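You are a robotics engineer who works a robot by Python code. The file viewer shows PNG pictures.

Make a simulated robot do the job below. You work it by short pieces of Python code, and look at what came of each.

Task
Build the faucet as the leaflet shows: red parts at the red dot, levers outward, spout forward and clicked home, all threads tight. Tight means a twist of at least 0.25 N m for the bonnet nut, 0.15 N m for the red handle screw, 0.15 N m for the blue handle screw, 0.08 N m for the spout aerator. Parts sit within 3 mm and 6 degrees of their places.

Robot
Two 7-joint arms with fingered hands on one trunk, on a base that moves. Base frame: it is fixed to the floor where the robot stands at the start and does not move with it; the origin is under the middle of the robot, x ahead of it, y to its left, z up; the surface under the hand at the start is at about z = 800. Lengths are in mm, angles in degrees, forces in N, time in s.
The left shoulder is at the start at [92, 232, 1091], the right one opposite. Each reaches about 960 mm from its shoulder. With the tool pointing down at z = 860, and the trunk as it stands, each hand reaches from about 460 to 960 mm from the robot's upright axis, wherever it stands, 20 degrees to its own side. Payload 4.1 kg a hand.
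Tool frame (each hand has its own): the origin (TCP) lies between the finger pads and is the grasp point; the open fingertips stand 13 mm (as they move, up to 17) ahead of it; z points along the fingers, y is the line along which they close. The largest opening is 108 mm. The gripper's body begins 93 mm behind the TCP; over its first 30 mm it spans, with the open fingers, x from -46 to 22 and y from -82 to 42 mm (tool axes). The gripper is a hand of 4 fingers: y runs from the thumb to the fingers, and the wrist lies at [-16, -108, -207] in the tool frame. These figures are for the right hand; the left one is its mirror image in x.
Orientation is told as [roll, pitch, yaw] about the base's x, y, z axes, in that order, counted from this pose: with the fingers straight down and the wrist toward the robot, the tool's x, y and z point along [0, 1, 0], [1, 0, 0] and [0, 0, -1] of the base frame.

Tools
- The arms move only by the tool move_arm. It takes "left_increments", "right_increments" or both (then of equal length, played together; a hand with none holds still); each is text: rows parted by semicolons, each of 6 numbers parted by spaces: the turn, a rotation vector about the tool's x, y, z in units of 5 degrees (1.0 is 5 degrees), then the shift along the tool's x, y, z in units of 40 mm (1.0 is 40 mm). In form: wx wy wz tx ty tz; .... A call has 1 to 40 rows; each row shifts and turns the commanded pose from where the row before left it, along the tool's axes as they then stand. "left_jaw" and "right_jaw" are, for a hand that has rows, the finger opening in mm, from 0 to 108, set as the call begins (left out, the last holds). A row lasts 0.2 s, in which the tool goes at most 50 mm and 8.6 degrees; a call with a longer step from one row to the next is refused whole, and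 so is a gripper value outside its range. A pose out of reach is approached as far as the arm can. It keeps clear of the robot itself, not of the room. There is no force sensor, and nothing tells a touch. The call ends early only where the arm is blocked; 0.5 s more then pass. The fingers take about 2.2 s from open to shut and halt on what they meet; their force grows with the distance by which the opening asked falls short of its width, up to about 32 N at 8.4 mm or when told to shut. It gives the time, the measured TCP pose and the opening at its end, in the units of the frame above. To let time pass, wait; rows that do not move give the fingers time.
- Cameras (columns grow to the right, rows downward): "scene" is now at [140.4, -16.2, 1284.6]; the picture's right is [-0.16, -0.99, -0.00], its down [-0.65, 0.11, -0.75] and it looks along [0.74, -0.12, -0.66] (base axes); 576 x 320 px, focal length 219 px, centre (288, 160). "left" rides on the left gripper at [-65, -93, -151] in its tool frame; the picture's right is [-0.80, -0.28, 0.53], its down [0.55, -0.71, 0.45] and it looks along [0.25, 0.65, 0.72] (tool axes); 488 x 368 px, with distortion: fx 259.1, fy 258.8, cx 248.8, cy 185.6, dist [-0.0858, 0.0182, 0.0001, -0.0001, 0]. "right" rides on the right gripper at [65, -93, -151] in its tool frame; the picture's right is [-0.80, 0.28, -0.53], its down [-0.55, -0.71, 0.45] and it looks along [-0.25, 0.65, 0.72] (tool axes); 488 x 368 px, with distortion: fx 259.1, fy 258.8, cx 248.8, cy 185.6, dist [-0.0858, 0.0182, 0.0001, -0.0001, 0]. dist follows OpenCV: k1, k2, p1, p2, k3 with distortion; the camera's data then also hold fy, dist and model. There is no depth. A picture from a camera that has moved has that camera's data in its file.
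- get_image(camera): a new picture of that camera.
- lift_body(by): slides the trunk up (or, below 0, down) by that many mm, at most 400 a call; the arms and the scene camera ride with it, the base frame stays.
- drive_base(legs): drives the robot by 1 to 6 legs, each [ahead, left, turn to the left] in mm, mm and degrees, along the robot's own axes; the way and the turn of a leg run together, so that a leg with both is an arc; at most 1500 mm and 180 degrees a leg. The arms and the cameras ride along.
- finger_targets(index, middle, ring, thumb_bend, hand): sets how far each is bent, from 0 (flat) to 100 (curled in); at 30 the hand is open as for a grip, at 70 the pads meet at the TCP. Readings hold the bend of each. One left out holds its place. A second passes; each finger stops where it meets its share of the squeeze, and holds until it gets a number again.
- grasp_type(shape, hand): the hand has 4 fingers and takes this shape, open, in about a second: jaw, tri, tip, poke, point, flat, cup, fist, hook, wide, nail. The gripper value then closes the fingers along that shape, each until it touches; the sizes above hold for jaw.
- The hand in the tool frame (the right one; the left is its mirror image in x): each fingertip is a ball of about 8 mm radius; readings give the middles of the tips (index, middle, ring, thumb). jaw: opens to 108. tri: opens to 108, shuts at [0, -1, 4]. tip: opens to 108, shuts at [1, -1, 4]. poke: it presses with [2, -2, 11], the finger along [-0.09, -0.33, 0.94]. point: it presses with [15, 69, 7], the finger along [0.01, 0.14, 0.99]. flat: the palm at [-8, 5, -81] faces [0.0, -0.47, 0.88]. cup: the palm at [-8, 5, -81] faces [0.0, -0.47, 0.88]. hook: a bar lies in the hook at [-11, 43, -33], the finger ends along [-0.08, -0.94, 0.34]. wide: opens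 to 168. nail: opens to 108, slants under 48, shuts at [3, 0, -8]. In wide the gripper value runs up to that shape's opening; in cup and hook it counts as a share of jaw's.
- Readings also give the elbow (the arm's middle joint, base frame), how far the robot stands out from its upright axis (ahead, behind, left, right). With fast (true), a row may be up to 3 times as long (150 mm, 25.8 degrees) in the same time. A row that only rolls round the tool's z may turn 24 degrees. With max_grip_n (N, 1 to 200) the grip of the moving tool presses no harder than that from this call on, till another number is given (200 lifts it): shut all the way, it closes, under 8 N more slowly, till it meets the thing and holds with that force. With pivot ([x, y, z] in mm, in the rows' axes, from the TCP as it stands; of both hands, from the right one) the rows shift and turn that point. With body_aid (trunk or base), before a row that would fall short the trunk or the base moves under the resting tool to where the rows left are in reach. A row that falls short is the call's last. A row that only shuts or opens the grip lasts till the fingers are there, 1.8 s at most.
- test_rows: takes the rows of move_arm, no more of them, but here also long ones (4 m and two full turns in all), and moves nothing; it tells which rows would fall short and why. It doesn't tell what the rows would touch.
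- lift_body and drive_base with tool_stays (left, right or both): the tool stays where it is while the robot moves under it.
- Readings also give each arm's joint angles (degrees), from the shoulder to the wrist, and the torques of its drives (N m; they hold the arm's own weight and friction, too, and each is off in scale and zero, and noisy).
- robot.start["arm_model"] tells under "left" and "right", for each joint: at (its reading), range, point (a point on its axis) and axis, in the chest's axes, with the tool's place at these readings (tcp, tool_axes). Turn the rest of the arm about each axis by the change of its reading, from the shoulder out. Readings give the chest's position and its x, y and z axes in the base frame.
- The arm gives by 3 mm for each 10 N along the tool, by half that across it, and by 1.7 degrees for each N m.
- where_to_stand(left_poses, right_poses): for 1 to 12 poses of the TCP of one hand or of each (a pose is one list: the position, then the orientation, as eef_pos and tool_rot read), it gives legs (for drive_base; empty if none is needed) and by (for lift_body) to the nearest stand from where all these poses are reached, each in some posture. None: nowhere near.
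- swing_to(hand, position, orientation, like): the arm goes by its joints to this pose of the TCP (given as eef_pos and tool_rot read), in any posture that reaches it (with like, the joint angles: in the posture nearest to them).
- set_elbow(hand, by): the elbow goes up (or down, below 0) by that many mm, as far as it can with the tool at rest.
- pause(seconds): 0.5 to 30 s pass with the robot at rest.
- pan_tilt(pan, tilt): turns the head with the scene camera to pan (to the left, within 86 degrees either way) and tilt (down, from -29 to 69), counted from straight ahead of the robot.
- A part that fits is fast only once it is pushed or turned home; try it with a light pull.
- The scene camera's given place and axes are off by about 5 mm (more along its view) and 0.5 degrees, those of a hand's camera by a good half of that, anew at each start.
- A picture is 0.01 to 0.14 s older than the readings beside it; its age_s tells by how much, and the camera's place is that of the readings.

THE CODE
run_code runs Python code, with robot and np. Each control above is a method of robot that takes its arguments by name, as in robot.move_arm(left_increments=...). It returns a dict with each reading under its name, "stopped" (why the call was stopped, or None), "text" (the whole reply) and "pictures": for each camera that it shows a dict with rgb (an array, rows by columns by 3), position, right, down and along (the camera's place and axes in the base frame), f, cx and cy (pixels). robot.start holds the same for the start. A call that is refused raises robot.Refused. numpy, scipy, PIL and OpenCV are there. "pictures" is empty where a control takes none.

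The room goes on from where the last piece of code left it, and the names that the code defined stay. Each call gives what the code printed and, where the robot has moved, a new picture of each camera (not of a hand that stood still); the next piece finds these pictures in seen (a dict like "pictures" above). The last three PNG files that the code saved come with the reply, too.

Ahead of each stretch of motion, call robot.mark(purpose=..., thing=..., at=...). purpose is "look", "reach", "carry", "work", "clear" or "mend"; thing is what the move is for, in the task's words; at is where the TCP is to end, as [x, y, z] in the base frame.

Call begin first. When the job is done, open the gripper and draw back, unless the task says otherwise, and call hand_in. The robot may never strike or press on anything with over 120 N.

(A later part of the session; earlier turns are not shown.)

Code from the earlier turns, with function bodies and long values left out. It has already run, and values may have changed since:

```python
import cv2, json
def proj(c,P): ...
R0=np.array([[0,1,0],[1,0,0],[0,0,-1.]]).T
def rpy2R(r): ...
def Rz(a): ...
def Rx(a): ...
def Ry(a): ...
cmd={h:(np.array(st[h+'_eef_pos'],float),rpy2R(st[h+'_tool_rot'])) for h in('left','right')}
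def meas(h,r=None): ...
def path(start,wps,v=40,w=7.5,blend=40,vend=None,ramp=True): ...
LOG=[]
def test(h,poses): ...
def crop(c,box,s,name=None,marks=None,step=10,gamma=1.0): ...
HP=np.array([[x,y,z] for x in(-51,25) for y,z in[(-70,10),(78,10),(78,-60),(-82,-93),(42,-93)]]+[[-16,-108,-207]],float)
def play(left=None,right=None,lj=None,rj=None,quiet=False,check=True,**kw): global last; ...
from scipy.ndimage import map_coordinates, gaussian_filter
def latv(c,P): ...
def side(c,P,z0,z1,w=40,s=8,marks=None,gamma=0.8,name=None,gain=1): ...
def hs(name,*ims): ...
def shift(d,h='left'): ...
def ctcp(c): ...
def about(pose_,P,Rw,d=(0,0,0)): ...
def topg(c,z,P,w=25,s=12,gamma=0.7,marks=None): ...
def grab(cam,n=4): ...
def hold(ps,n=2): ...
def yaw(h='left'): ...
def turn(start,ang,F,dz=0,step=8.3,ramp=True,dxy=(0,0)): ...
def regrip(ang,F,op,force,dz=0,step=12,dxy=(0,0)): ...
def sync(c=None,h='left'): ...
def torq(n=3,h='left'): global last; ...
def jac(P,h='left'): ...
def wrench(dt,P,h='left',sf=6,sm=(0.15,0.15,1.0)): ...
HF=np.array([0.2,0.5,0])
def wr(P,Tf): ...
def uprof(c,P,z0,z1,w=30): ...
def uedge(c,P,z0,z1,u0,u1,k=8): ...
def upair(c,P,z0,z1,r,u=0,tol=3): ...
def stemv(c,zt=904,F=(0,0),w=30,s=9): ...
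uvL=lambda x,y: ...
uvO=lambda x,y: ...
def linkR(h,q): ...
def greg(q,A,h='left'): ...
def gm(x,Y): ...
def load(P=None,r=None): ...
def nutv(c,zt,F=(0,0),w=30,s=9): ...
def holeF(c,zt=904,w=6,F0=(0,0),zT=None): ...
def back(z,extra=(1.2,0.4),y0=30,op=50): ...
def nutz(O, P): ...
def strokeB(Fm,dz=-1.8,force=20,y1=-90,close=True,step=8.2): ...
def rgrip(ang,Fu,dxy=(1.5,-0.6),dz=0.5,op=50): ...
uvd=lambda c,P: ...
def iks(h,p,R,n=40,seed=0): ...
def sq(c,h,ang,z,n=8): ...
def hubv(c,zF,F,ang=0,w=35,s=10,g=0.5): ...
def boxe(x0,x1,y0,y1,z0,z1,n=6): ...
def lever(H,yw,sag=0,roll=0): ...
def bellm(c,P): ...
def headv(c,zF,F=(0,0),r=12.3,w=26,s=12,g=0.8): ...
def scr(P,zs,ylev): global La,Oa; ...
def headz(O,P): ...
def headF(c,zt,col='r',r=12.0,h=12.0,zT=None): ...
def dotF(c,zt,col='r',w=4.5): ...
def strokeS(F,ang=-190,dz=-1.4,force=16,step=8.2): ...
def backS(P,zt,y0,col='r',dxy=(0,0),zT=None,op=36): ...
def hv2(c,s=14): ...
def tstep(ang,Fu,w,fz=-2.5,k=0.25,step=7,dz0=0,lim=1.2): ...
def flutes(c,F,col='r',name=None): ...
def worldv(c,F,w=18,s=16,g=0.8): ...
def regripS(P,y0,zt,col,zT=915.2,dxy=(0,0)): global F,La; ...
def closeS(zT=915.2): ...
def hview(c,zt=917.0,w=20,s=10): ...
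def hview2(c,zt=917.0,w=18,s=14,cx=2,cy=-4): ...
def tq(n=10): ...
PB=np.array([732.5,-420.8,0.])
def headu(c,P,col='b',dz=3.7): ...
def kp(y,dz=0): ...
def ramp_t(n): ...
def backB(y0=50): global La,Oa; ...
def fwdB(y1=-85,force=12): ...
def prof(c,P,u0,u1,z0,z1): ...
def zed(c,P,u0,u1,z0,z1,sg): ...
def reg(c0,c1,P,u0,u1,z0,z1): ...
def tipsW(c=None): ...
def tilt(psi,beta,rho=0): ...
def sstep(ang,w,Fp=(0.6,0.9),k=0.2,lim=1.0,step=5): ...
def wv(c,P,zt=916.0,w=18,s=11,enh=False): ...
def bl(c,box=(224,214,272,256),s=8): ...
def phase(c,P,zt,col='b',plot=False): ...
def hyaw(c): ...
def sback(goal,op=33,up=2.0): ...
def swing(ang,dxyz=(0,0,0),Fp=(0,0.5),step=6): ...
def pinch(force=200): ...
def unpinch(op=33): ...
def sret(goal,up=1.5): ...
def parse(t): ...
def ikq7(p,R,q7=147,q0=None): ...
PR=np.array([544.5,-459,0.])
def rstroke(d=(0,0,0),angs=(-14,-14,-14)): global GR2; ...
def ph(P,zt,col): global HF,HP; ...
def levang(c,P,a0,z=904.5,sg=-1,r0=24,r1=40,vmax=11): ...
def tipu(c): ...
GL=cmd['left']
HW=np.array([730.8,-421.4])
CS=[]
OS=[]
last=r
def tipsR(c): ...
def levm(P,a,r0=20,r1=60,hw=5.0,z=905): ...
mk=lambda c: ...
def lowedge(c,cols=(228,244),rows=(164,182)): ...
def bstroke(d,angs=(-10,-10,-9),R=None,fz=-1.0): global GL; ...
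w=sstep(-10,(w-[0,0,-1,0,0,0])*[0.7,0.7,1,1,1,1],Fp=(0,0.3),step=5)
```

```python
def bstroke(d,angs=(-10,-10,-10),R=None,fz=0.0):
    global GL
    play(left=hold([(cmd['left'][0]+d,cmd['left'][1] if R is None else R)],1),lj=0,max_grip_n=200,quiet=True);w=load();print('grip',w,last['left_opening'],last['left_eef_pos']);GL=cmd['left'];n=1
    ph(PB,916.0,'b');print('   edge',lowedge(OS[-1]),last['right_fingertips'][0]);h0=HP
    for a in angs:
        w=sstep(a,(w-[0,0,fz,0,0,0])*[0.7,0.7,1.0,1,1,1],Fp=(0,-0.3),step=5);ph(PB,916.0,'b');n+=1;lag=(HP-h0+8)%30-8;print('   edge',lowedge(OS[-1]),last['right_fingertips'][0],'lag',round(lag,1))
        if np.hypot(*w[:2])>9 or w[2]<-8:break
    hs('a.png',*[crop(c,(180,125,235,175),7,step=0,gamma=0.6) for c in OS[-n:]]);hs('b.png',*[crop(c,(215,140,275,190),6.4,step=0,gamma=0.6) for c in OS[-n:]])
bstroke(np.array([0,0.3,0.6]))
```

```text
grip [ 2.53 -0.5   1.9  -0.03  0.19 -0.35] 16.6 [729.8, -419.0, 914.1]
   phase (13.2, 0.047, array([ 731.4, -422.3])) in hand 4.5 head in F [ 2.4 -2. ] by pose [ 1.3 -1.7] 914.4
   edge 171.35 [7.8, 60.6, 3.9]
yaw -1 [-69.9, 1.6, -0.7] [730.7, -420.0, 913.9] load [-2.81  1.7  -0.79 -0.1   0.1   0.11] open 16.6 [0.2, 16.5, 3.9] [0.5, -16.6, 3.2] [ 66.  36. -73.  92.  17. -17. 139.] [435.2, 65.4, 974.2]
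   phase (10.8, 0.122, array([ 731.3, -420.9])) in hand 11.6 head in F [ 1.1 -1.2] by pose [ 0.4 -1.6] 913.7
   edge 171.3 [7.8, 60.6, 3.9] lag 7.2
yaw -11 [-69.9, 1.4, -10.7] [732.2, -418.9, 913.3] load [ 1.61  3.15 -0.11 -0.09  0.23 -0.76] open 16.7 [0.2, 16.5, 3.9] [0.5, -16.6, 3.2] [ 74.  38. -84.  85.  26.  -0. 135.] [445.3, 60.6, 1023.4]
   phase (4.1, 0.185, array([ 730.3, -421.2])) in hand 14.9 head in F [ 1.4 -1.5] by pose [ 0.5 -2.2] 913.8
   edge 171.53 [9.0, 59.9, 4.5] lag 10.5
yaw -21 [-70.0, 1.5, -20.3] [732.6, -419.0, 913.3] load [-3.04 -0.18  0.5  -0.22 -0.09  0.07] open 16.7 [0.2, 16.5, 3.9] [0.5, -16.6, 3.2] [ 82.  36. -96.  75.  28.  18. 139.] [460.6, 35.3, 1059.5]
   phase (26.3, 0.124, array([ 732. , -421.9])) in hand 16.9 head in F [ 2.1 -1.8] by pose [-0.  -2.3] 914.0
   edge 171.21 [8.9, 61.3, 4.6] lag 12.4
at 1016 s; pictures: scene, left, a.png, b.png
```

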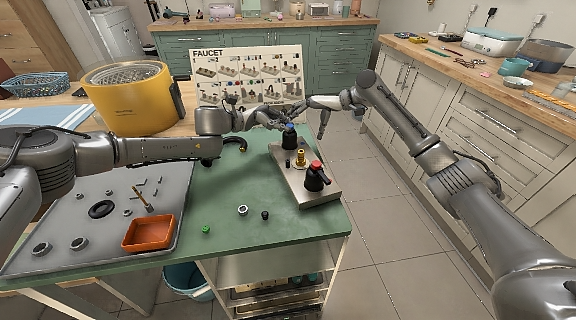

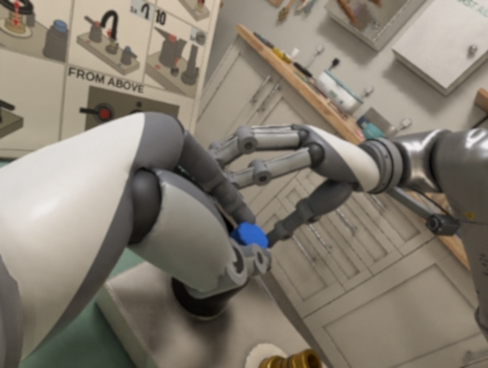

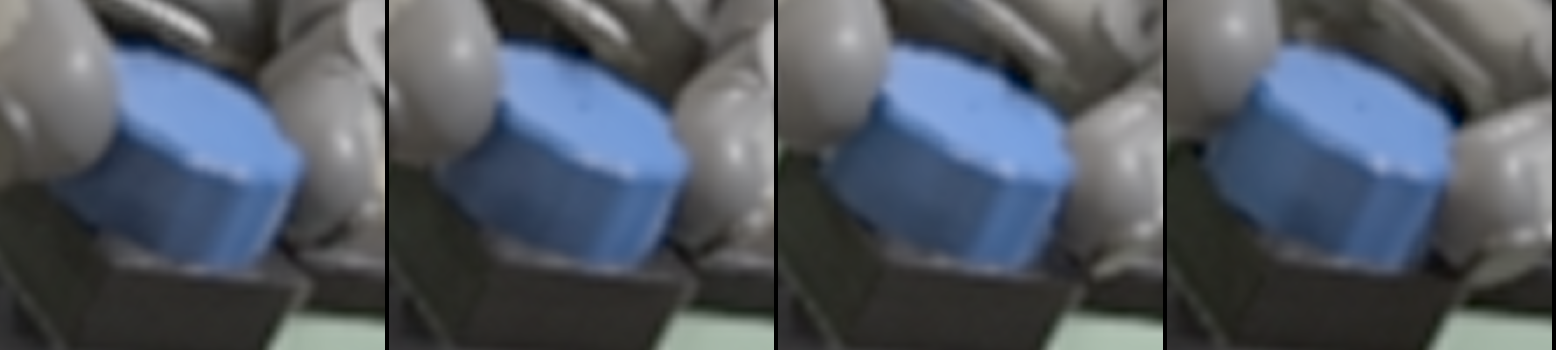

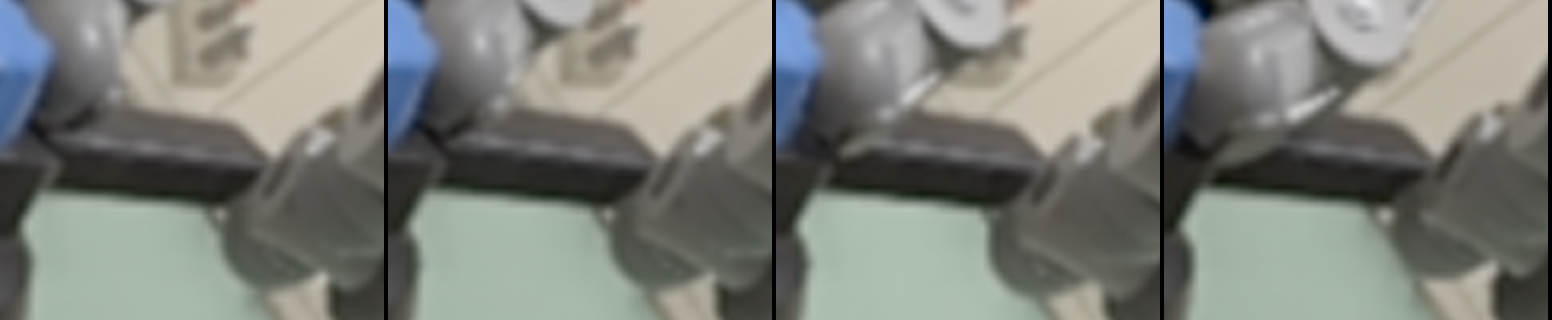

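```python
unpinch(33);sret((GL[0]+[0.3,0.3,-0.6],GL[1]),up=1.5);ph(PB,916.0,'b');print(lowedge(OS[-1]),last['right_fingertips'][0],last['left_eef_pos'])
hs('a.png',crop(OS[-1],(150,110,270,190),7,step=0,gamma=0.6),crop(CS[-1],(210,190,290,290),5.6,step=0,gamma=0.7))
```

```text
back [730.4, -419.3, 912.5] [423.4, 55.6, 928.7] [ 3.26 -2.18 -2.6 ]
   phase (25.6, 0.144, array([ 731.2, -422.1])) in hand 16.8 head in F [ 1.1 -3.5] by pose [ 0.4 -2.5] 913.2
171.54 [8.9, 61.3, 4.6] [730.4, -419.3, 912.5]
at 1019 s; pictures: scene, left, a.png
```

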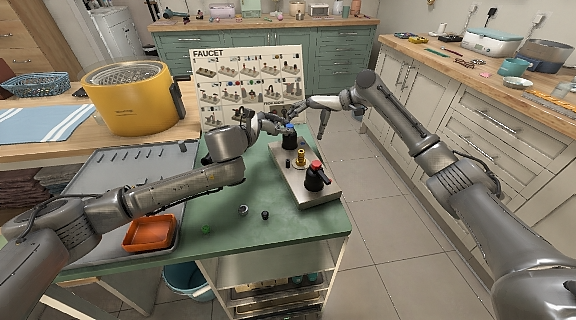

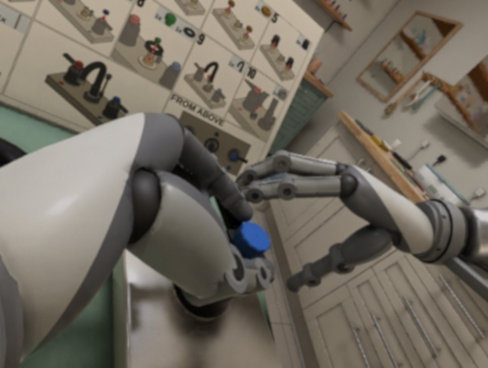

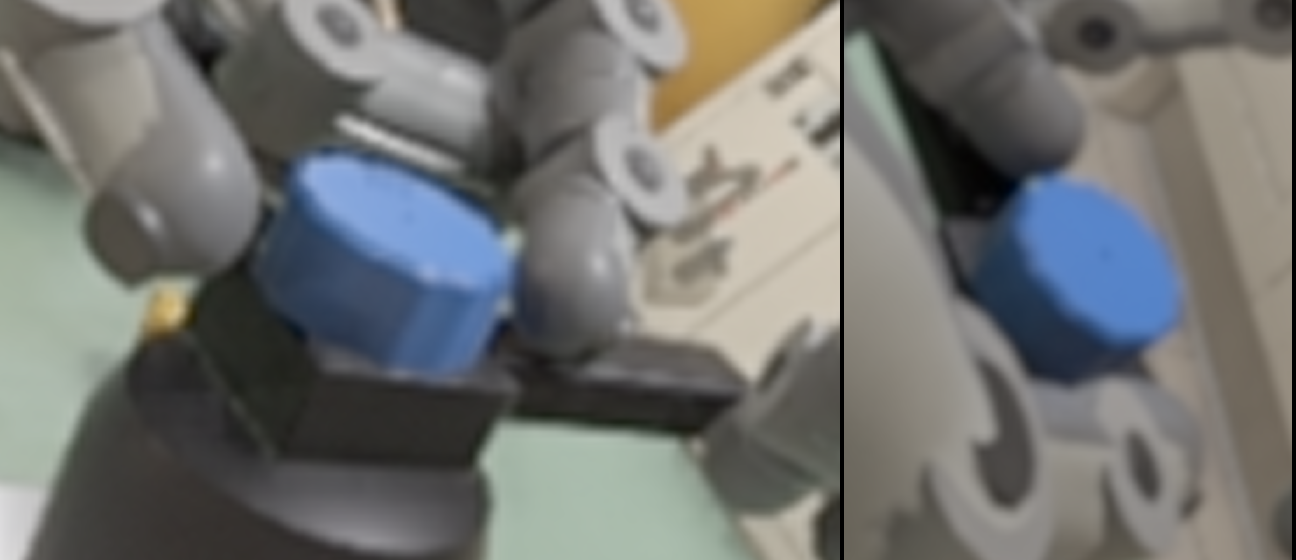

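```python
bstroke(np.array([0.3,-0.8,0.0]),fz=-0.5)
```

```text
grip [-1.93  0.5   1.35  0.07  0.16  0.1 ] 18.4 [731.3, -420.3, 911.4]
   phase (23.5, 0.122, array([ 729.4, -421.5])) in hand 14.8 head in F [ 0.1 -0.9] by pose [ 0.4 -1. ] 911.6
   edge 171.57 [8.7, 57.8, 5.0]
yaw -1 [-70.3, 1.2, -1.2] [731.7, -421.7, 912.3] load [-1.61  2.49 -0.01  0.03  0.24 -0.38] open 17.9 [-1.0, 17.0, 4.6] [-0.4, -17.3, 2.4] [ 65.  36. -72.  92.  19. -18. 135.] [431.6, 63.3, 962.9]
   phase (25.8, 0.082, array([ 729.7, -420.1])) in hand 27.2 head in F [-0.3  1.6] by pose [-0.1  0.3] 911.9
   edge 171.0 [8.8, 62.0, 3.0] lag 12.4
yaw -11 [-70.1, 1.4, -10.6] [731.3, -423.8, 912.4] load [ 0.09  4.99  1.91 -0.11  0.29 -0.8 ] open 17.8 [-1.0, 17.0, 4.6] [-0.4, -17.3, 2.4] [ 74.  38. -83.  86.  30.  -2. 132.] [445.8, 61.5, 1016.8]
   phase (22.7, 0.118, array([ 732.1, -420.2])) in hand 3.6 head in F [0.5 2.4] by pose [-0.7  1.6] 912.5
   edge 171.0 [8.1, 59.7, 4.0] lag 18.8
yaw -21 [-70.5, 1.6, -20.7] [731.5, -424.1, 912.7] load [ 1.91  4.5   2.31 -0.27  0.12 -0.7 ] open 17.3 [0.0, 16.2, 4.6] [-0.3, -18.3, 2.8] [ 83.  36. -98.  76.  35.  19. 134.] [463.0, 33.5, 1066.4]
   phase (20.3, 0.185, array([ 730.1, -421.3])) in hand 11.1 head in F [0.1 2.6] by pose [-0.4  2.5] 912.7
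   edge 171.42 [8.1, 59.7, 4.0] lag -3.7
at 1024 s; pictures: scene, left, a.png, b.png
```

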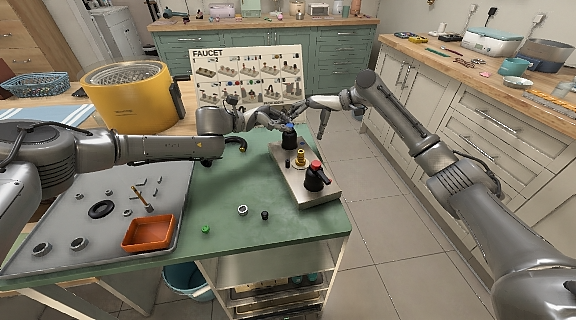

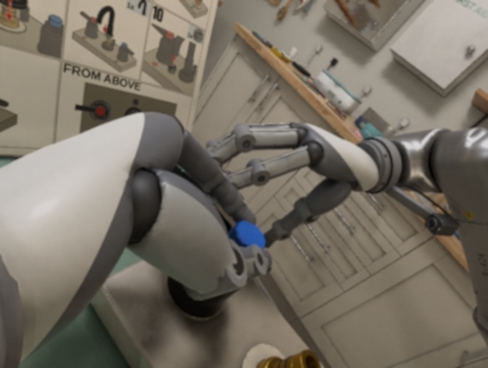

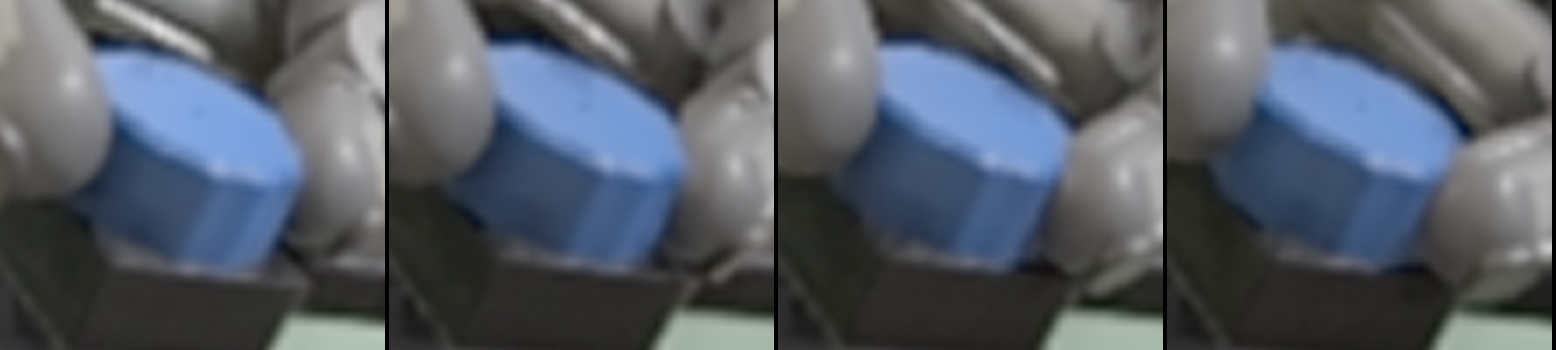

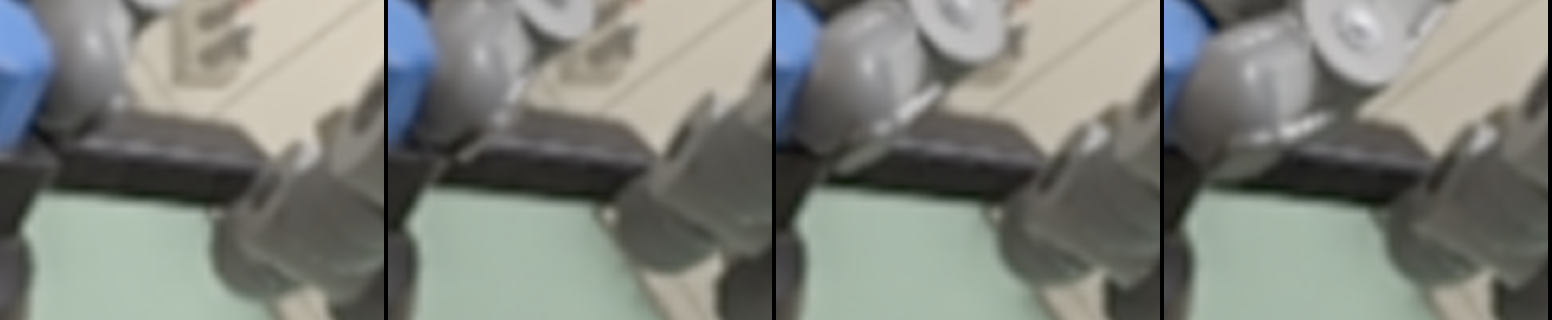

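```python
unpinch(33)
g=about((GL[0]+[0,1.2,1.2],GL[1]),[*HW,912],Rz(-4))
sret(g,up=1.5);ph(PB,916.0,'b');print(lowedge(OS[-1]),last['right_fingertips'][0],last['left_eef_pos'])
hs('a.png',crop(OS[-1],(150,110,270,190),7,step=0,gamma=0.6),crop(CS[-1],(210,190,290,290),5.6,step=0,gamma=0.7))
```

```text
back [729.8, -418.7, 912.9] [423.4, 62.6, 941.4] [0.4  0.74 0.05]
   phase (22.4, 0.143, array([ 731.1, -420.2])) in hand 17.9 head in F [ 0.8 -2.1] by pose [ 0.6 -3. ] 913.4
171.61 [8.1, 59.7, 4.0] [729.8, -418.7, 912.9]
at 1028 s; pictures: scene, left, a.png
```

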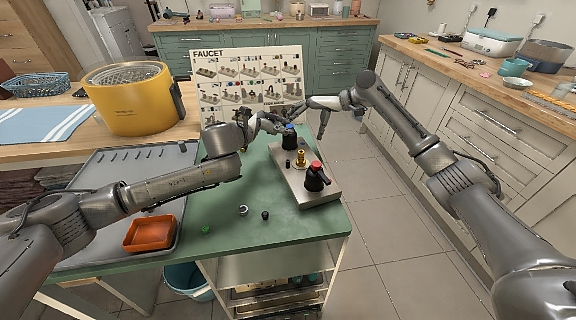

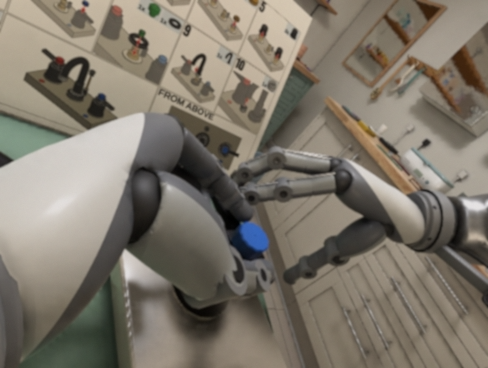

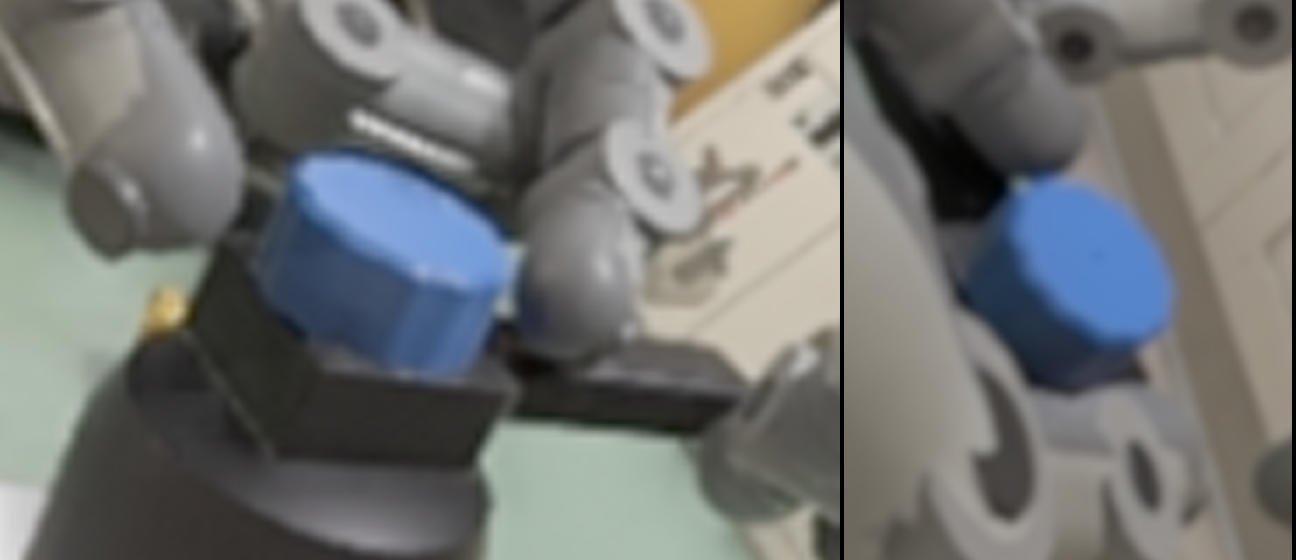

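```python
bstroke(np.array([0.2,0.0,0.2]),angs=(-9,-9,-9),fz=0)
```

```text
grip [ 3.05  0.13  3.18 -0.05  0.2  -0.41] 14.8 [731.1, -417.5, 912.9]
   phase (22.0, 0.079, array([ 731.4, -421.9])) in hand 16.9 head in F [ 0.9 -2.7] by pose [-0.2 -3. ] 913.6
   edge 171.39 [8.1, 59.7, 4.0]
yaw -4 [-69.9, 1.3, -3.4] [731.4, -417.5, 913.0] load [-3.77  2.32  2.56  0.04  0.19 -0.19] open 15.0 [-0.7, 16.8, 3.9] [-0.3, -16.7, 3.4] [ 66.  37. -73.  91.  24. -15. 132.] [434.3, 66.7, 976.4]
   phase (20.1, 0.101, array([ 731.4, -422. ])) in hand 23.7 head in F [ 1.  -2.4] by pose [-0.  -2.9] 913.6
   edge 171.33 [9.6, 56.8, 4.2] lag 6.8
yaw -13 [-70.1, 1.2, -12.5] [732.9, -418.8, 912.5] load [-2.34  0.21  0.94  0.03  0.11  0.04] open 15.5 [-0.7, 16.8, 3.9] [0.4, -18.5, 2.7] [ 76.  38. -86.  85.  34.   2. 129.] [448.9, 58.9, 1030.1]
   phase (13.4, 0.139, array([ 731. , -421.2])) in hand 26.0 head in F [ 1.  -2.9] by pose [-0.3 -3.1] 913.5
   edge 171.85 [8.0, 57.7, 4.7] lag 9.1
yaw -22 [-70.3, 1.4, -21.5] [733.5, -416.7, 913.5] load [-3.82 -3.16  2.33 -0.11 -0.14  0.52] open 15.9 [-0.7, 15.7, 3.6] [0.4, -18.5, 2.7] [  84.   36. -101.   75.   37.   21.  132.] [462.6, 30.6, 1075.6]
   phase (12.9, 0.188, array([ 732.8, -420.8])) in hand 4.5 head in F [ 0.3 -5.1] by pose [-1.1 -5.9] 913.8
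   edge 172.3 [8.0, 57.7, 4.7] lag 17.6
at 1033 s; pictures: scene, left, a.png, b.png
```

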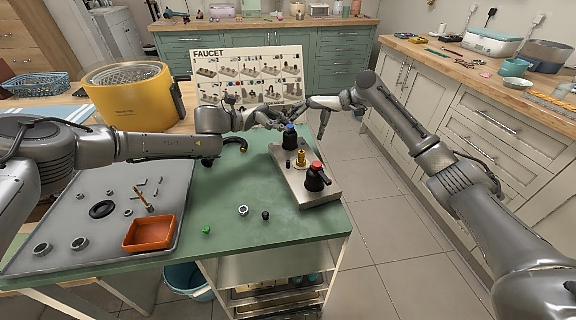

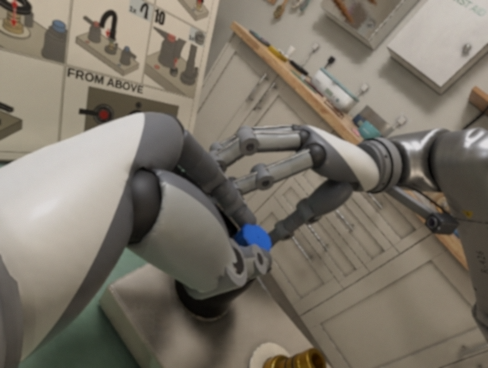

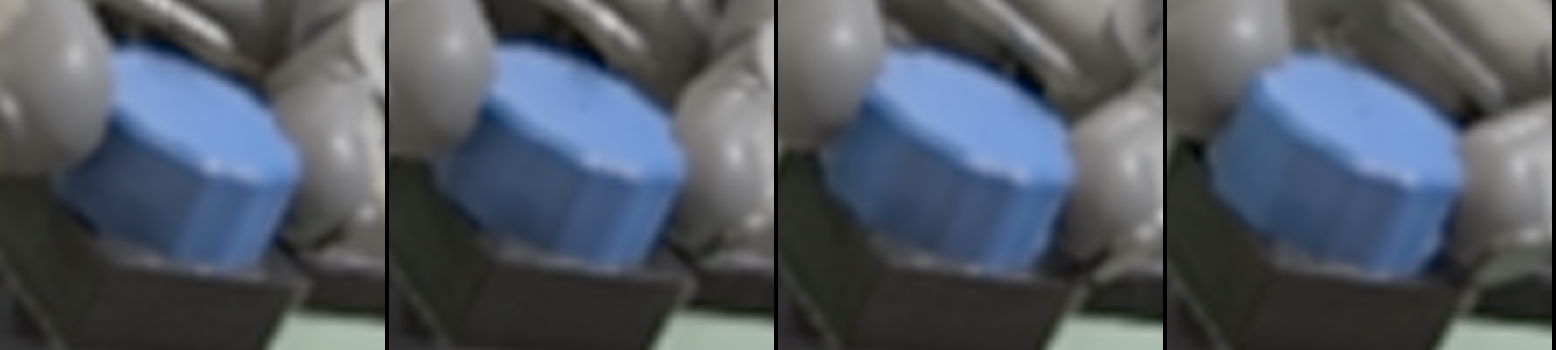

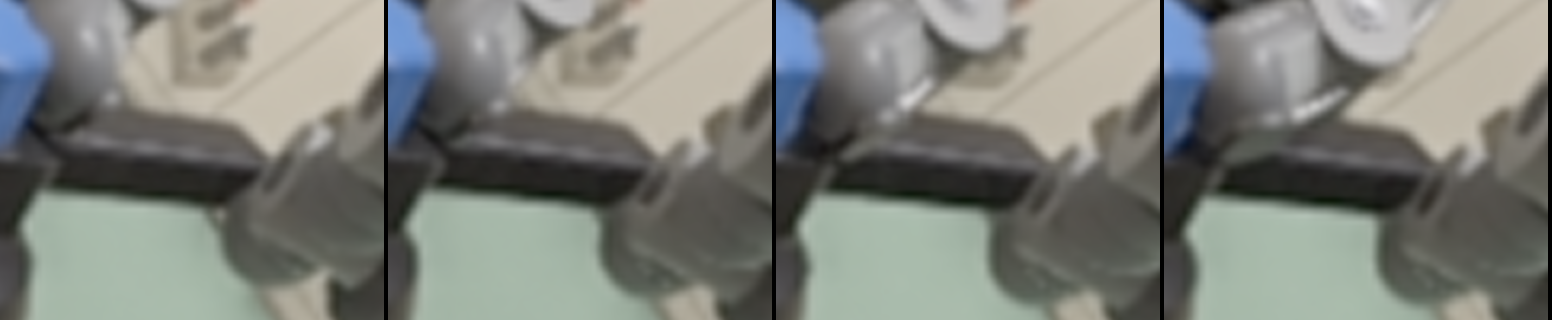

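```python
print(len(CS))
for i,c in enumerate(CS):
    p=ctcp(c)[0]
    if p[0]>700:
        try:
            q=phase(c,PB,916.0,'b');tp=c['tips'];print(i,'yaw %.0f'%hyaw(c),'ph',q[0],q[1],'z %.1f'%p[2],'gap %.0f'%(tp[0][1]-tp[3][1]),'F',(Rz(-hyaw(c))@np.r_[q[2]-p[:2],0])[:2].round(1))
        except Exception as e: print(i,'x')
    else: 
        try:
            q=phase(c,PR,916.0,'r');tp=c['tips'];print(i,'RED yaw %.0f'%hyaw(c),'ph',q[0],q[1],'z %.1f'%p[2],'gap %.0f'%(tp[0][1]-tp[3][1]),'F',(Rz(-hyaw(c))@np.r_[q[2]-p[:2],0])[:2].round(1))
        except Exception as e: print(i,'x')
```

```text
27
0 yaw 9 ph 13.1 0.107 z 924.7 gap 56 F [ 0.1 -0.2]
1 yaw 9 ph 13.3 0.14 z 912.7 gap 39 F [-0.1 -3.3]
2 yaw 9 ph 15.0 0.075 z 912.9 gap 34 F [ 0.7 -3.9]
3 yaw -1 ph 13.1 0.067 z 911.7 gap 35 F [-0.1 -2. ]
4 yaw -11 ph 3.1 0.104 z 910.9 gap 34 F [-1.8 -0.7]
5 yaw -21 ph 24.0 0.978 z 918.6 gap 7 F [2.5 4. ]
6 yaw -20 ph 0.6 0.064 z 921.9 gap 58 F [ 3.4 -3.7]
7 yaw 9 ph 2.3 0.16 z 915.1 gap 56 F [ 0.8 -3.1]
8 yaw 9 ph 1.6 0.102 z 912.9 gap 34 F [ 1.1 -1.1]
9 yaw -1 ph 26.9 0.108 z 912.3 gap 32 F [0.5 1. ]
10 yaw -11 ph 22.0 0.067 z 912.6 gap 32 F [0.9 1.2]
11 yaw -21 ph 15.1 0.1 z 912.2 gap 34 F [0.7 2. ]
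12 yaw 9 ph 12.6 0.142 z 913.0 gap 49 F [-0.4 -0.6]
13 yaw 9 ph 13.2 0.047 z 914.7 gap 35 F [ 2.4 -2. ]
14 yaw -1 ph 10.8 0.122 z 913.6 gap 33 F [ 1.1 -1.2]
15 yaw -11 ph 4.1 0.185 z 914.3 gap 33 F [ 1.4 -1.5]
16 yaw -21 ph 26.3 0.124 z 914.8 gap 33 F [ 2.1 -1.8]
17 yaw 9 ph 25.6 0.144 z 913.9 gap 48 F [ 1.1 -3.5]
18 yaw 9 ph 23.5 0.122 z 911.8 gap 35 F [ 0.1 -0.9]
19 yaw -1 ph 25.8 0.082 z 911.5 gap 34 F [-0.3  1.6]
20 yaw -11 ph 22.7 0.118 z 912.6 gap 34 F [0.5 2.4]
21 yaw -21 ph 20.3 0.185 z 912.8 gap 34 F [0.1 2.6]
22 yaw 4 ph 22.4 0.143 z 913.9 gap 50 F [ 0.8 -2.1]
23 yaw 5 ph 22.0 0.079 z 914.3 gap 34 F [ 0.9 -2.7]
24 yaw -4 ph 20.1 0.101 z 914.2 gap 34 F [ 1.  -2.4]
25 yaw -13 ph 13.4 0.139 z 914.5 gap 35 F [ 1.  -2.9]
26 yaw -22 ph 12.9 0.188 z 914.2 gap 34 F [ 0.3 -5.1]
at 1033 s; pictures: none, as the robot has not moved
```

```python
unpinch(33)
g=about((GL[0]+[0,-1.2,-0.2],GL[1]),[*HW,912],Rz(-2))
sret(g,up=1.5);ph(PB,916.0,'b');print(lowedge(OS[-1]),last['right_fingertips'][0],last['left_eef_pos'])
hs('a.png',crop(OS[-1],(150,110,270,190),7,step=0,gamma=0.6),crop(CS[-1],(210,190,290,290),5.6,step=0,gamma=0.7))
```

```text
back [732.0, -419.0, 915.8] [425.7, 57.0, 936.4] [ 1.15 -1.18 -0.18]
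   phase (12.7, 0.109, array([ 731.4, -421.2])) in hand 9.9 head in F [ 0.3 -1.5] by pose [-0.8 -2. ] 915.2
171.68 [8.0, 57.7, 4.7] [732.0, -419.0, 915.8]
at 1036 s; pictures: scene, left, a.png
```

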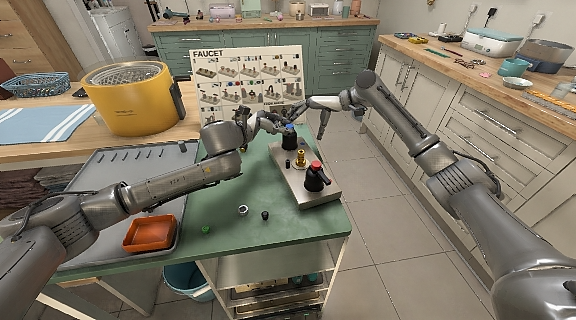

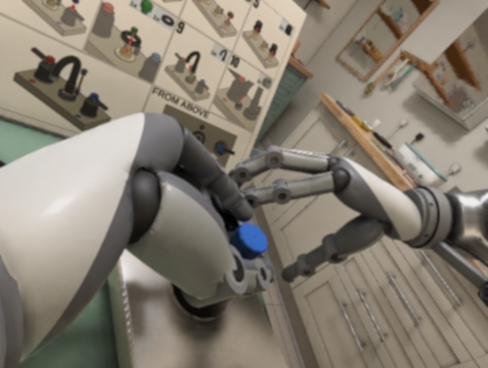

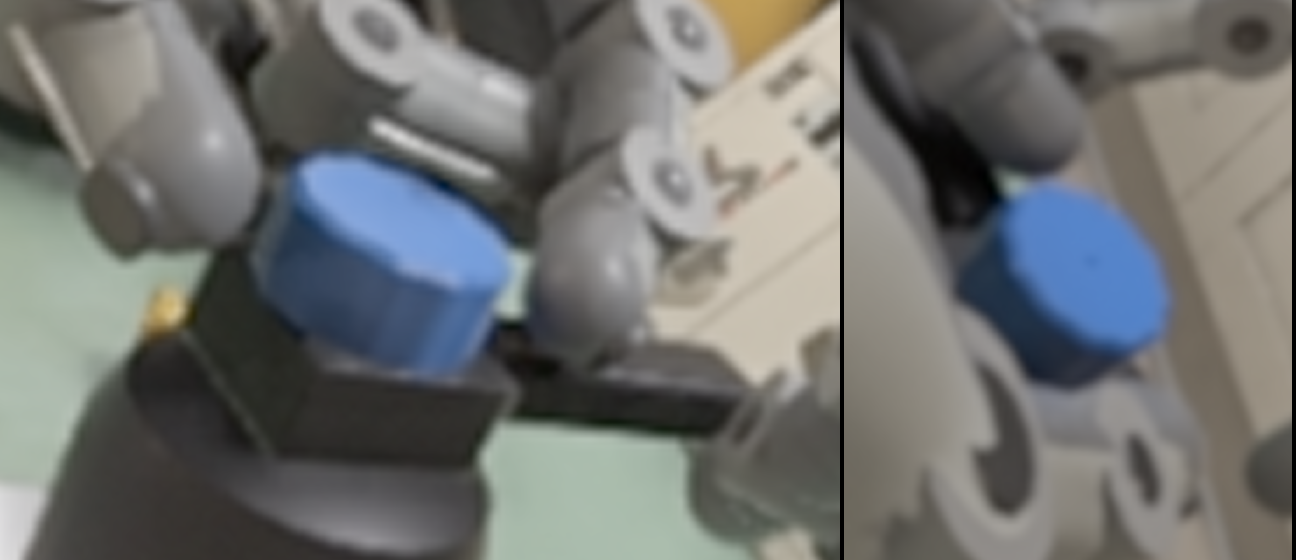

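```python
def bstroke2(d,angs,Fy=-1.9,z=913.4):
    global GL
    play(left=hold([shift(d)],1),lj=0,max_grip_n=200,quiet=True);w=load();print('grip',w,last['left_opening'],last['left_eef_pos']);GL=cmd['left'];n=1
    ph(PB,916.0,'b');h0=HP
    for a in angs:
        zz=(ctcp(CS[-1])[0][2]+meas('left')[0][2])/2
        dd=Rz(yaw())@np.array([0,np.clip(0.6*(HF[1]-Fy),-0.8,0.8),np.clip(0.5*(z-zz),-0.6,0.6)])
        w=sstep(a,np.r_[-dd/0.2/[1,1,0.6],0,0,0],Fp=(0,-1.2),step=5);ph(PB,916.0,'b');n+=1;lag=(HP-h0+5)%30-5;print('   edge',lowedge(OS[-1]),'lag',round(lag,1))
        if np.hypot(*w[:2])>9 or w[2]<-8:break
    hs('a.png',*[crop(c,(180,125,235,175),7,step=0,gamma=0.6) for c in OS[-n:]]);hs('b.png',*[crop(c,(215,140,275,190),6.4,step=0,gamma=0.6) for c in OS[-n:]])
bstroke2(np.array([-0.6,0,-1.8]),(-9,-8,-8))
```

```text
grip [-2.05  0.91 -0.53 -0.09  0.12 -0.17] 23.5 [730.2, -420.1, 911.6]
   phase (13.5, 0.148, array([ 730.4, -421. ])) in hand 10.9 head in F [ 0.7 -0.6] by pose [ 0.8 -1.2] 912.0
yaw -6 [-70.2, 1.5, -5.5] [730.7, -420.3, 911.3] load [-1.3   1.57  1.31 -0.04  0.02 -0.11] open 18.9 [-0.9, 16.7, 4.4] [0.2, -16.3, 2.0] [ 67.  36. -73.  90.  30. -13. 125.] [434.2, 62.9, 977.4]
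   phase (11.5, 0.076, array([ 731.6, -421.3])) in hand 17.1 head in F [ 1.1 -1.2] by pose [ 0.2 -1.2] 912.1
   edge 171.29 lag 6.2
yaw -14 [-70.3, 1.4, -13.7] [733.3, -418.8, 911.5] load [-3.46  0.49  3.42 -0.05  0.03  0.09] open 20.6 [-1.0, 15.7, 3.3] [0.8, -17.4, 2.7] [ 77.  38. -88.  85.  41.   4. 123.] [449.7, 54.3, 1039.4]
   phase (11.5, 0.104, array([ 731.4, -420.5])) in hand 25.4 head in F [-0.7 -1.5] by pose [-1.4 -2.8] 912.1
   edge 171.62 lag 14.5
yaw -22 [-69.9, 1.5, -21.8] [734.3, -417.3, 912.4] load [-6.7  -2.56  6.61  0.04 -0.23  0.72] open 19.6 [0.4, 16.3, 2.4] [0.0, -17.9, 2.9] [  87.   36. -104.   76.   44.   22.  128.] [463.3, 26.9, 1086.9]
   phase (12.9, 0.207, array([ 729.6, -420.3])) in hand 4.8 head in F [-0.2 -3.7] by pose [-0.2 -4.7] 912.8
   edge 171.86 lag 23.9
at 1040 s; pictures: scene, left, a.png, b.png
```

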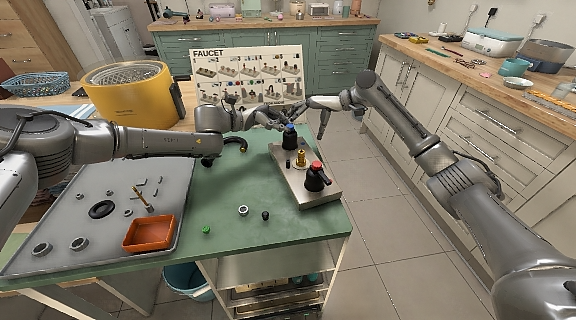

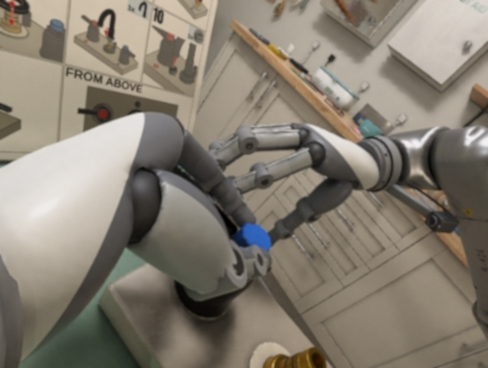

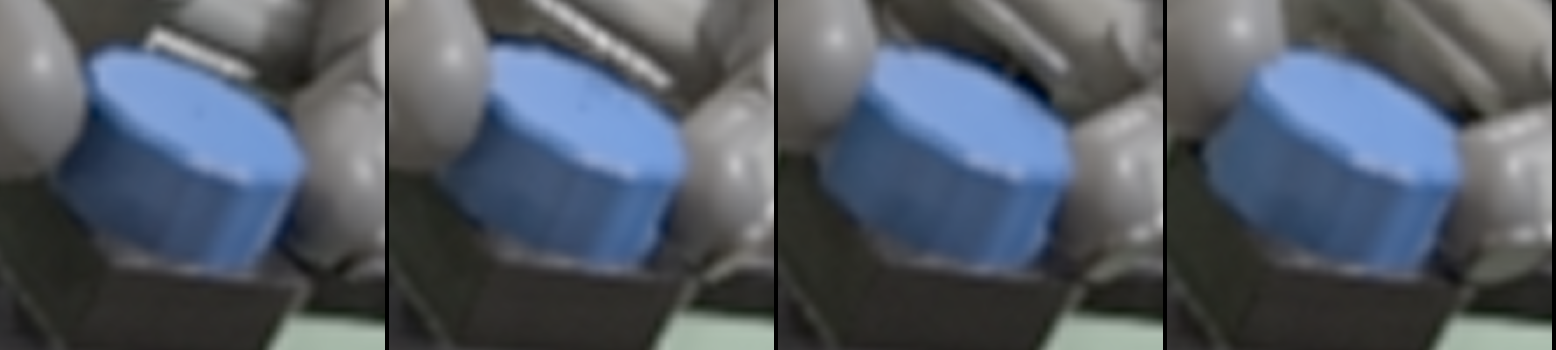

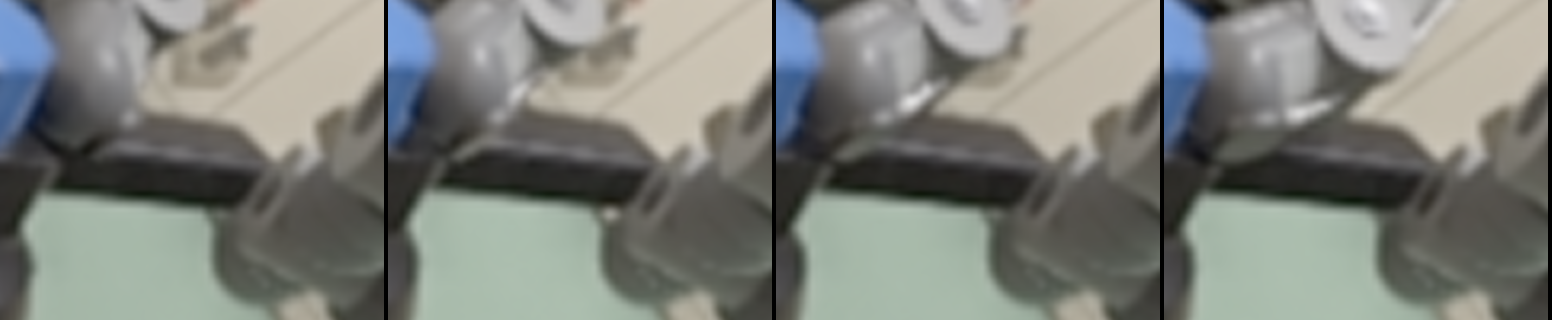

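```python
robot.mark(purpose='clear',thing='blue handle screw',at=[727,-418,945])
unpinch(40);sync()
pR=cmd['right'][0]
Lp=path(cmd['left'],[shift((0,0,14)),(np.array([722,-425,950.]),tilt(-25,70,1.5))],v=14,blend=8)
Rp=path(cmd['right'],[(pR+[-2,-20,0],cmd['right'][1]),(np.array([745,-545,866.]),Rz(62)@Ry(-25)@Rx(13)@R0),(np.array([707,-650,825.]),rpy2R([20,-25,70]))],v=30,blend=25)
test('left',Lp);test('right',Rp);print(len(Lp),len(Rp))
play(left=Lp,right=Rp)
La=grab('left',10);Oa=grab('right',10)
print(levang(La,(730.8,-421.4),14,r0=22,r1=55),phase(La,PB,916,'b'))
hs('a.png',topg(La,904.5,(750,-418),50,8,0.7,marks=[(levm(HW,11.4),(0,255,0))]),crop(Oa,(0,0,488,368),2,step=0))
```

```text
every row is in reach
left fingertips at the last pose, as now bent (base frame): [[746.0, -440.0, 947.0], [741.0, -377.0, 958.0], [743.0, -362.0, 944.0], [695.0, -414.0, 947.0]]
every row is in reach
right fingertips at the last pose, as now bent (base frame): [[717.0, -597.0, 848.0], [735.0, -597.0, 845.0], [753.0, -602.0, 843.0], [694.0, -702.0, 796.0]]
5 9
left t 1044.4 pos [ 721.5 -425.2  948.3] rot [-70.1, 1.6, -24.8] err [-0.5 -0.2 -1.7] [-0.05  0.13  0.2 ] open 42.7 q [  92   37 -107   77   43   25  132] 
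right t 1044.4 pos [ 708.4 -649.5  825.7] rot [20.1, -24.9, 69.9] err [1.4 0.5 0.7] [-0.06  0.12 -0.06] open 105.8 q [  58   45  -17   40  112 -100  -64] 
code248:10: RuntimeWarning: invalid value encountered in divide
  d=-np.gradient(gaussian_filter(k,(0,2)),axis=1);i=d.argmax(1);wd=np.where((abs(rs[None]-rs[i][:,None])<2.2)&(d>0.3*d.max(1,keepdims=True)),d,0);r=(wd*rs).sum(1)/wd.sum(1)
code248:16: RuntimeWarning: Mean of empty slice.
  z=(np.clip(res,-.5,.5)[ok]*np.exp(12j*th[ok])).mean()*2
numpy/_core/_methods.py:144: RuntimeWarning: invalid value encountered in scalar divide
  ret = ret.dtype.type(ret / rcount)
(12.2, -7.1) (nan, nan, array([ 744.1, -445. ]), 0.0, 0)
at 1044 s; pictures: scene, right, left, a.png
```

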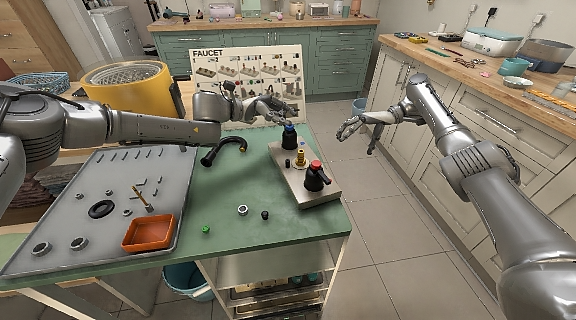

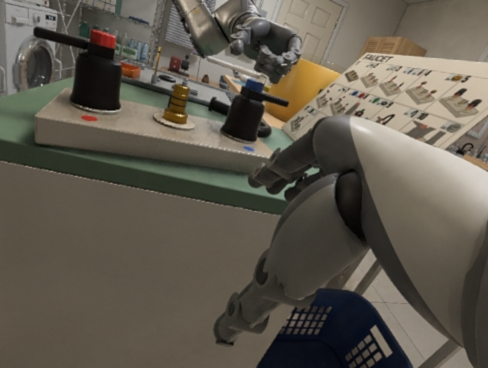

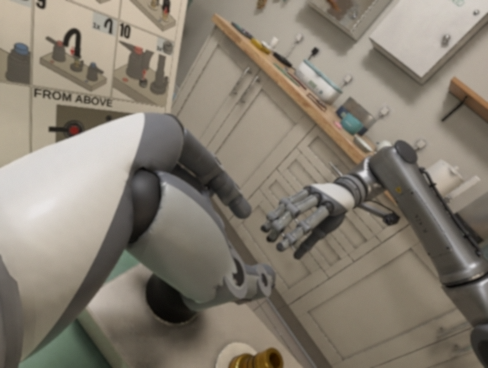

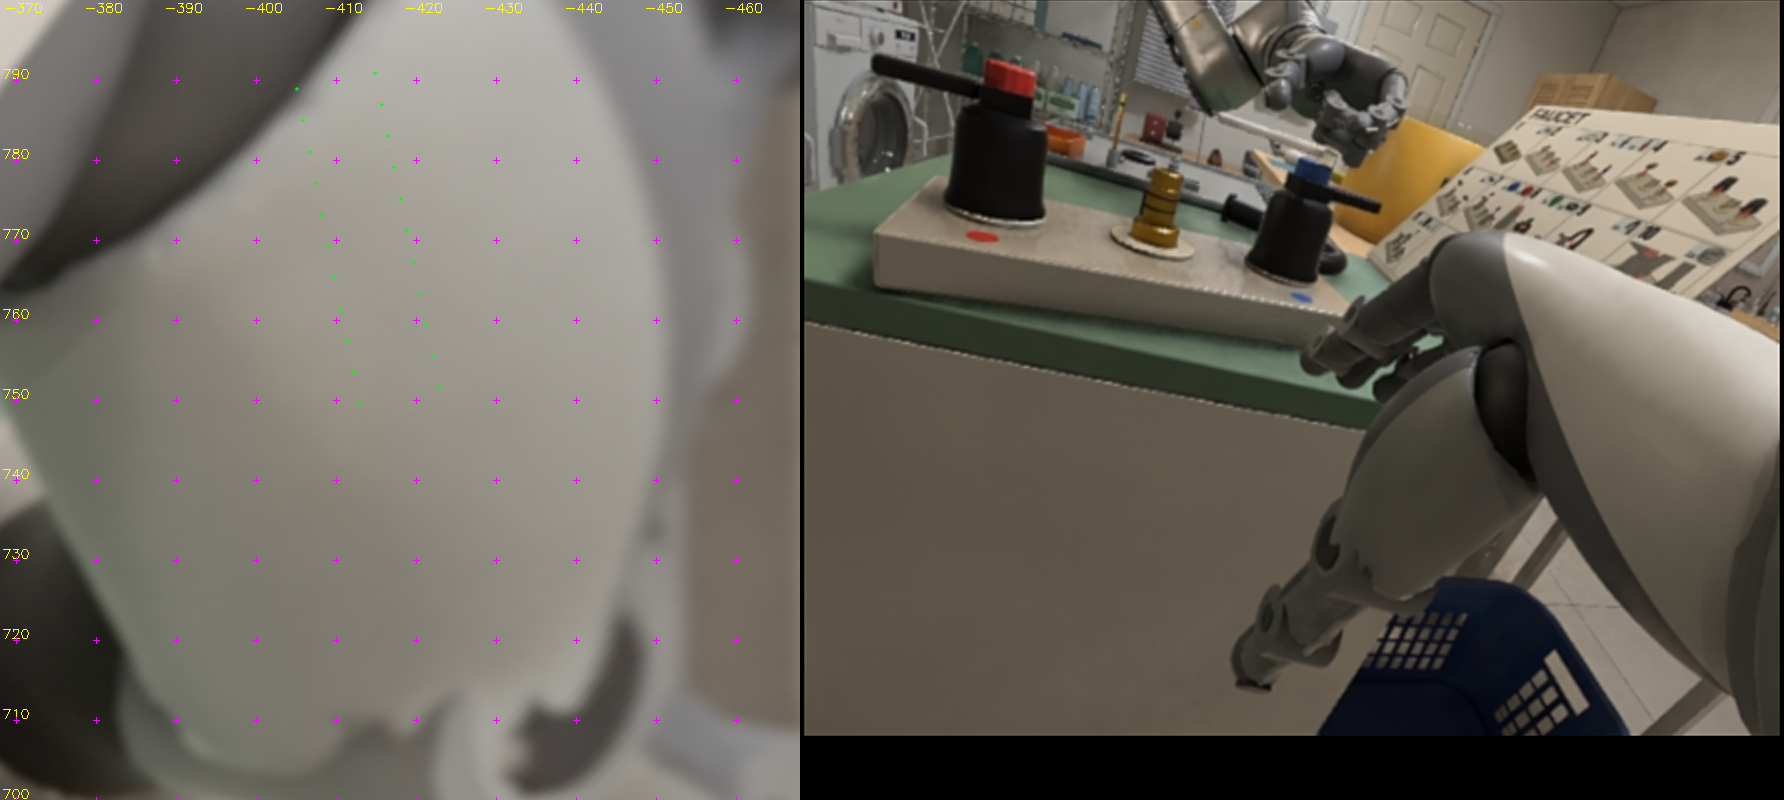

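```python
print(tipu(Oa),[tipu(c) for c in OS[:7]])
print(upair(Oa,PB,865,880,23.3,0,3),upair(Oa,PR,865,880,23.3,0,3),upair(OS[0],PB,865,880,23.3,0,3),upair(OS[0],PR,865,880,23.3,0,3))
print(Oa['position'],OS[0]['position'])
def tipR(c): 
    zs=np.arange(899.5,903.5,0.25);e,d=latv(c,PR);us=np.arange(-68,-45,0.05);U,Z=np.meshgrid(us,zs);W=np.array([PR[0],PR[1],0])+U[...,None]*e+Z[...,None]*np.array([0,0,1.]);uv=proj(c,W).astype(np.float32)-0.5
    g=cv2.remap(np.asarray(c['rgb'],np.float32),uv[...,0],uv[...,1],cv2.INTER_CUBIC).sum(2).mean(0);dd=-np.gradient(gaussian_filter(g,8))
    return round(float(us[dd.argmax()]-upair(c,PR,865,880,23.3,0,3)[2]),2)
print(tipR(Oa),tipR(OS[0]))
hs('a.png',side(Oa,PB,870,930,70,6,None,0.7),side(OS[0],PB,870,930,70,6,None,0.7))
hs('b.png',side(Oa,PR,870,930,70,6,None,0.7),side(OS[0],PR,870,930,70,6,None,0.7))
HW=np.array([545.1,-458.8])
gR2=(np.array([546,-457.3,921.]),tilt(-34,70,2))
Lp=path(cmd['left'],[(np.array([560,-450,950.]),tilt(-34,70,2)),gR2],v=35,blend=25);test('left',Lp)
print(last['left_elbow'],ikq7(*gR2,q7=132))
```

```text
52.65 [52.3, 52.2, 52.25, 52.45, 52.45, 52.7, 52.55]
(-22.9, 24.7, 0.9) (-22.9, 24.6, 0.85) (-23.9, 23.5, -0.2) (-22.7, 24.3, 0.8)
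[ 645.28 -793.91  933.85] [ 643.18 -792.42  934.45]
-61.8 -61.75
every row is in reach
left fingertips at the last pose, as now bent (base frame): [[566.0, -474.0, 918.0], [572.0, -412.0, 929.0], [576.0, -397.0, 915.0], [521.0, -442.0, 918.0]]
[462.6, 22.1, 1117.9] (array([ 79.,  42., -92., 105.,  27.,   6., 132.]), array([ 448.,   78., 1052.]), array([ 570., -232.,  980.]), np.float64(0.0))
at 1044 s; pictures: scene, a.png, b.png
```

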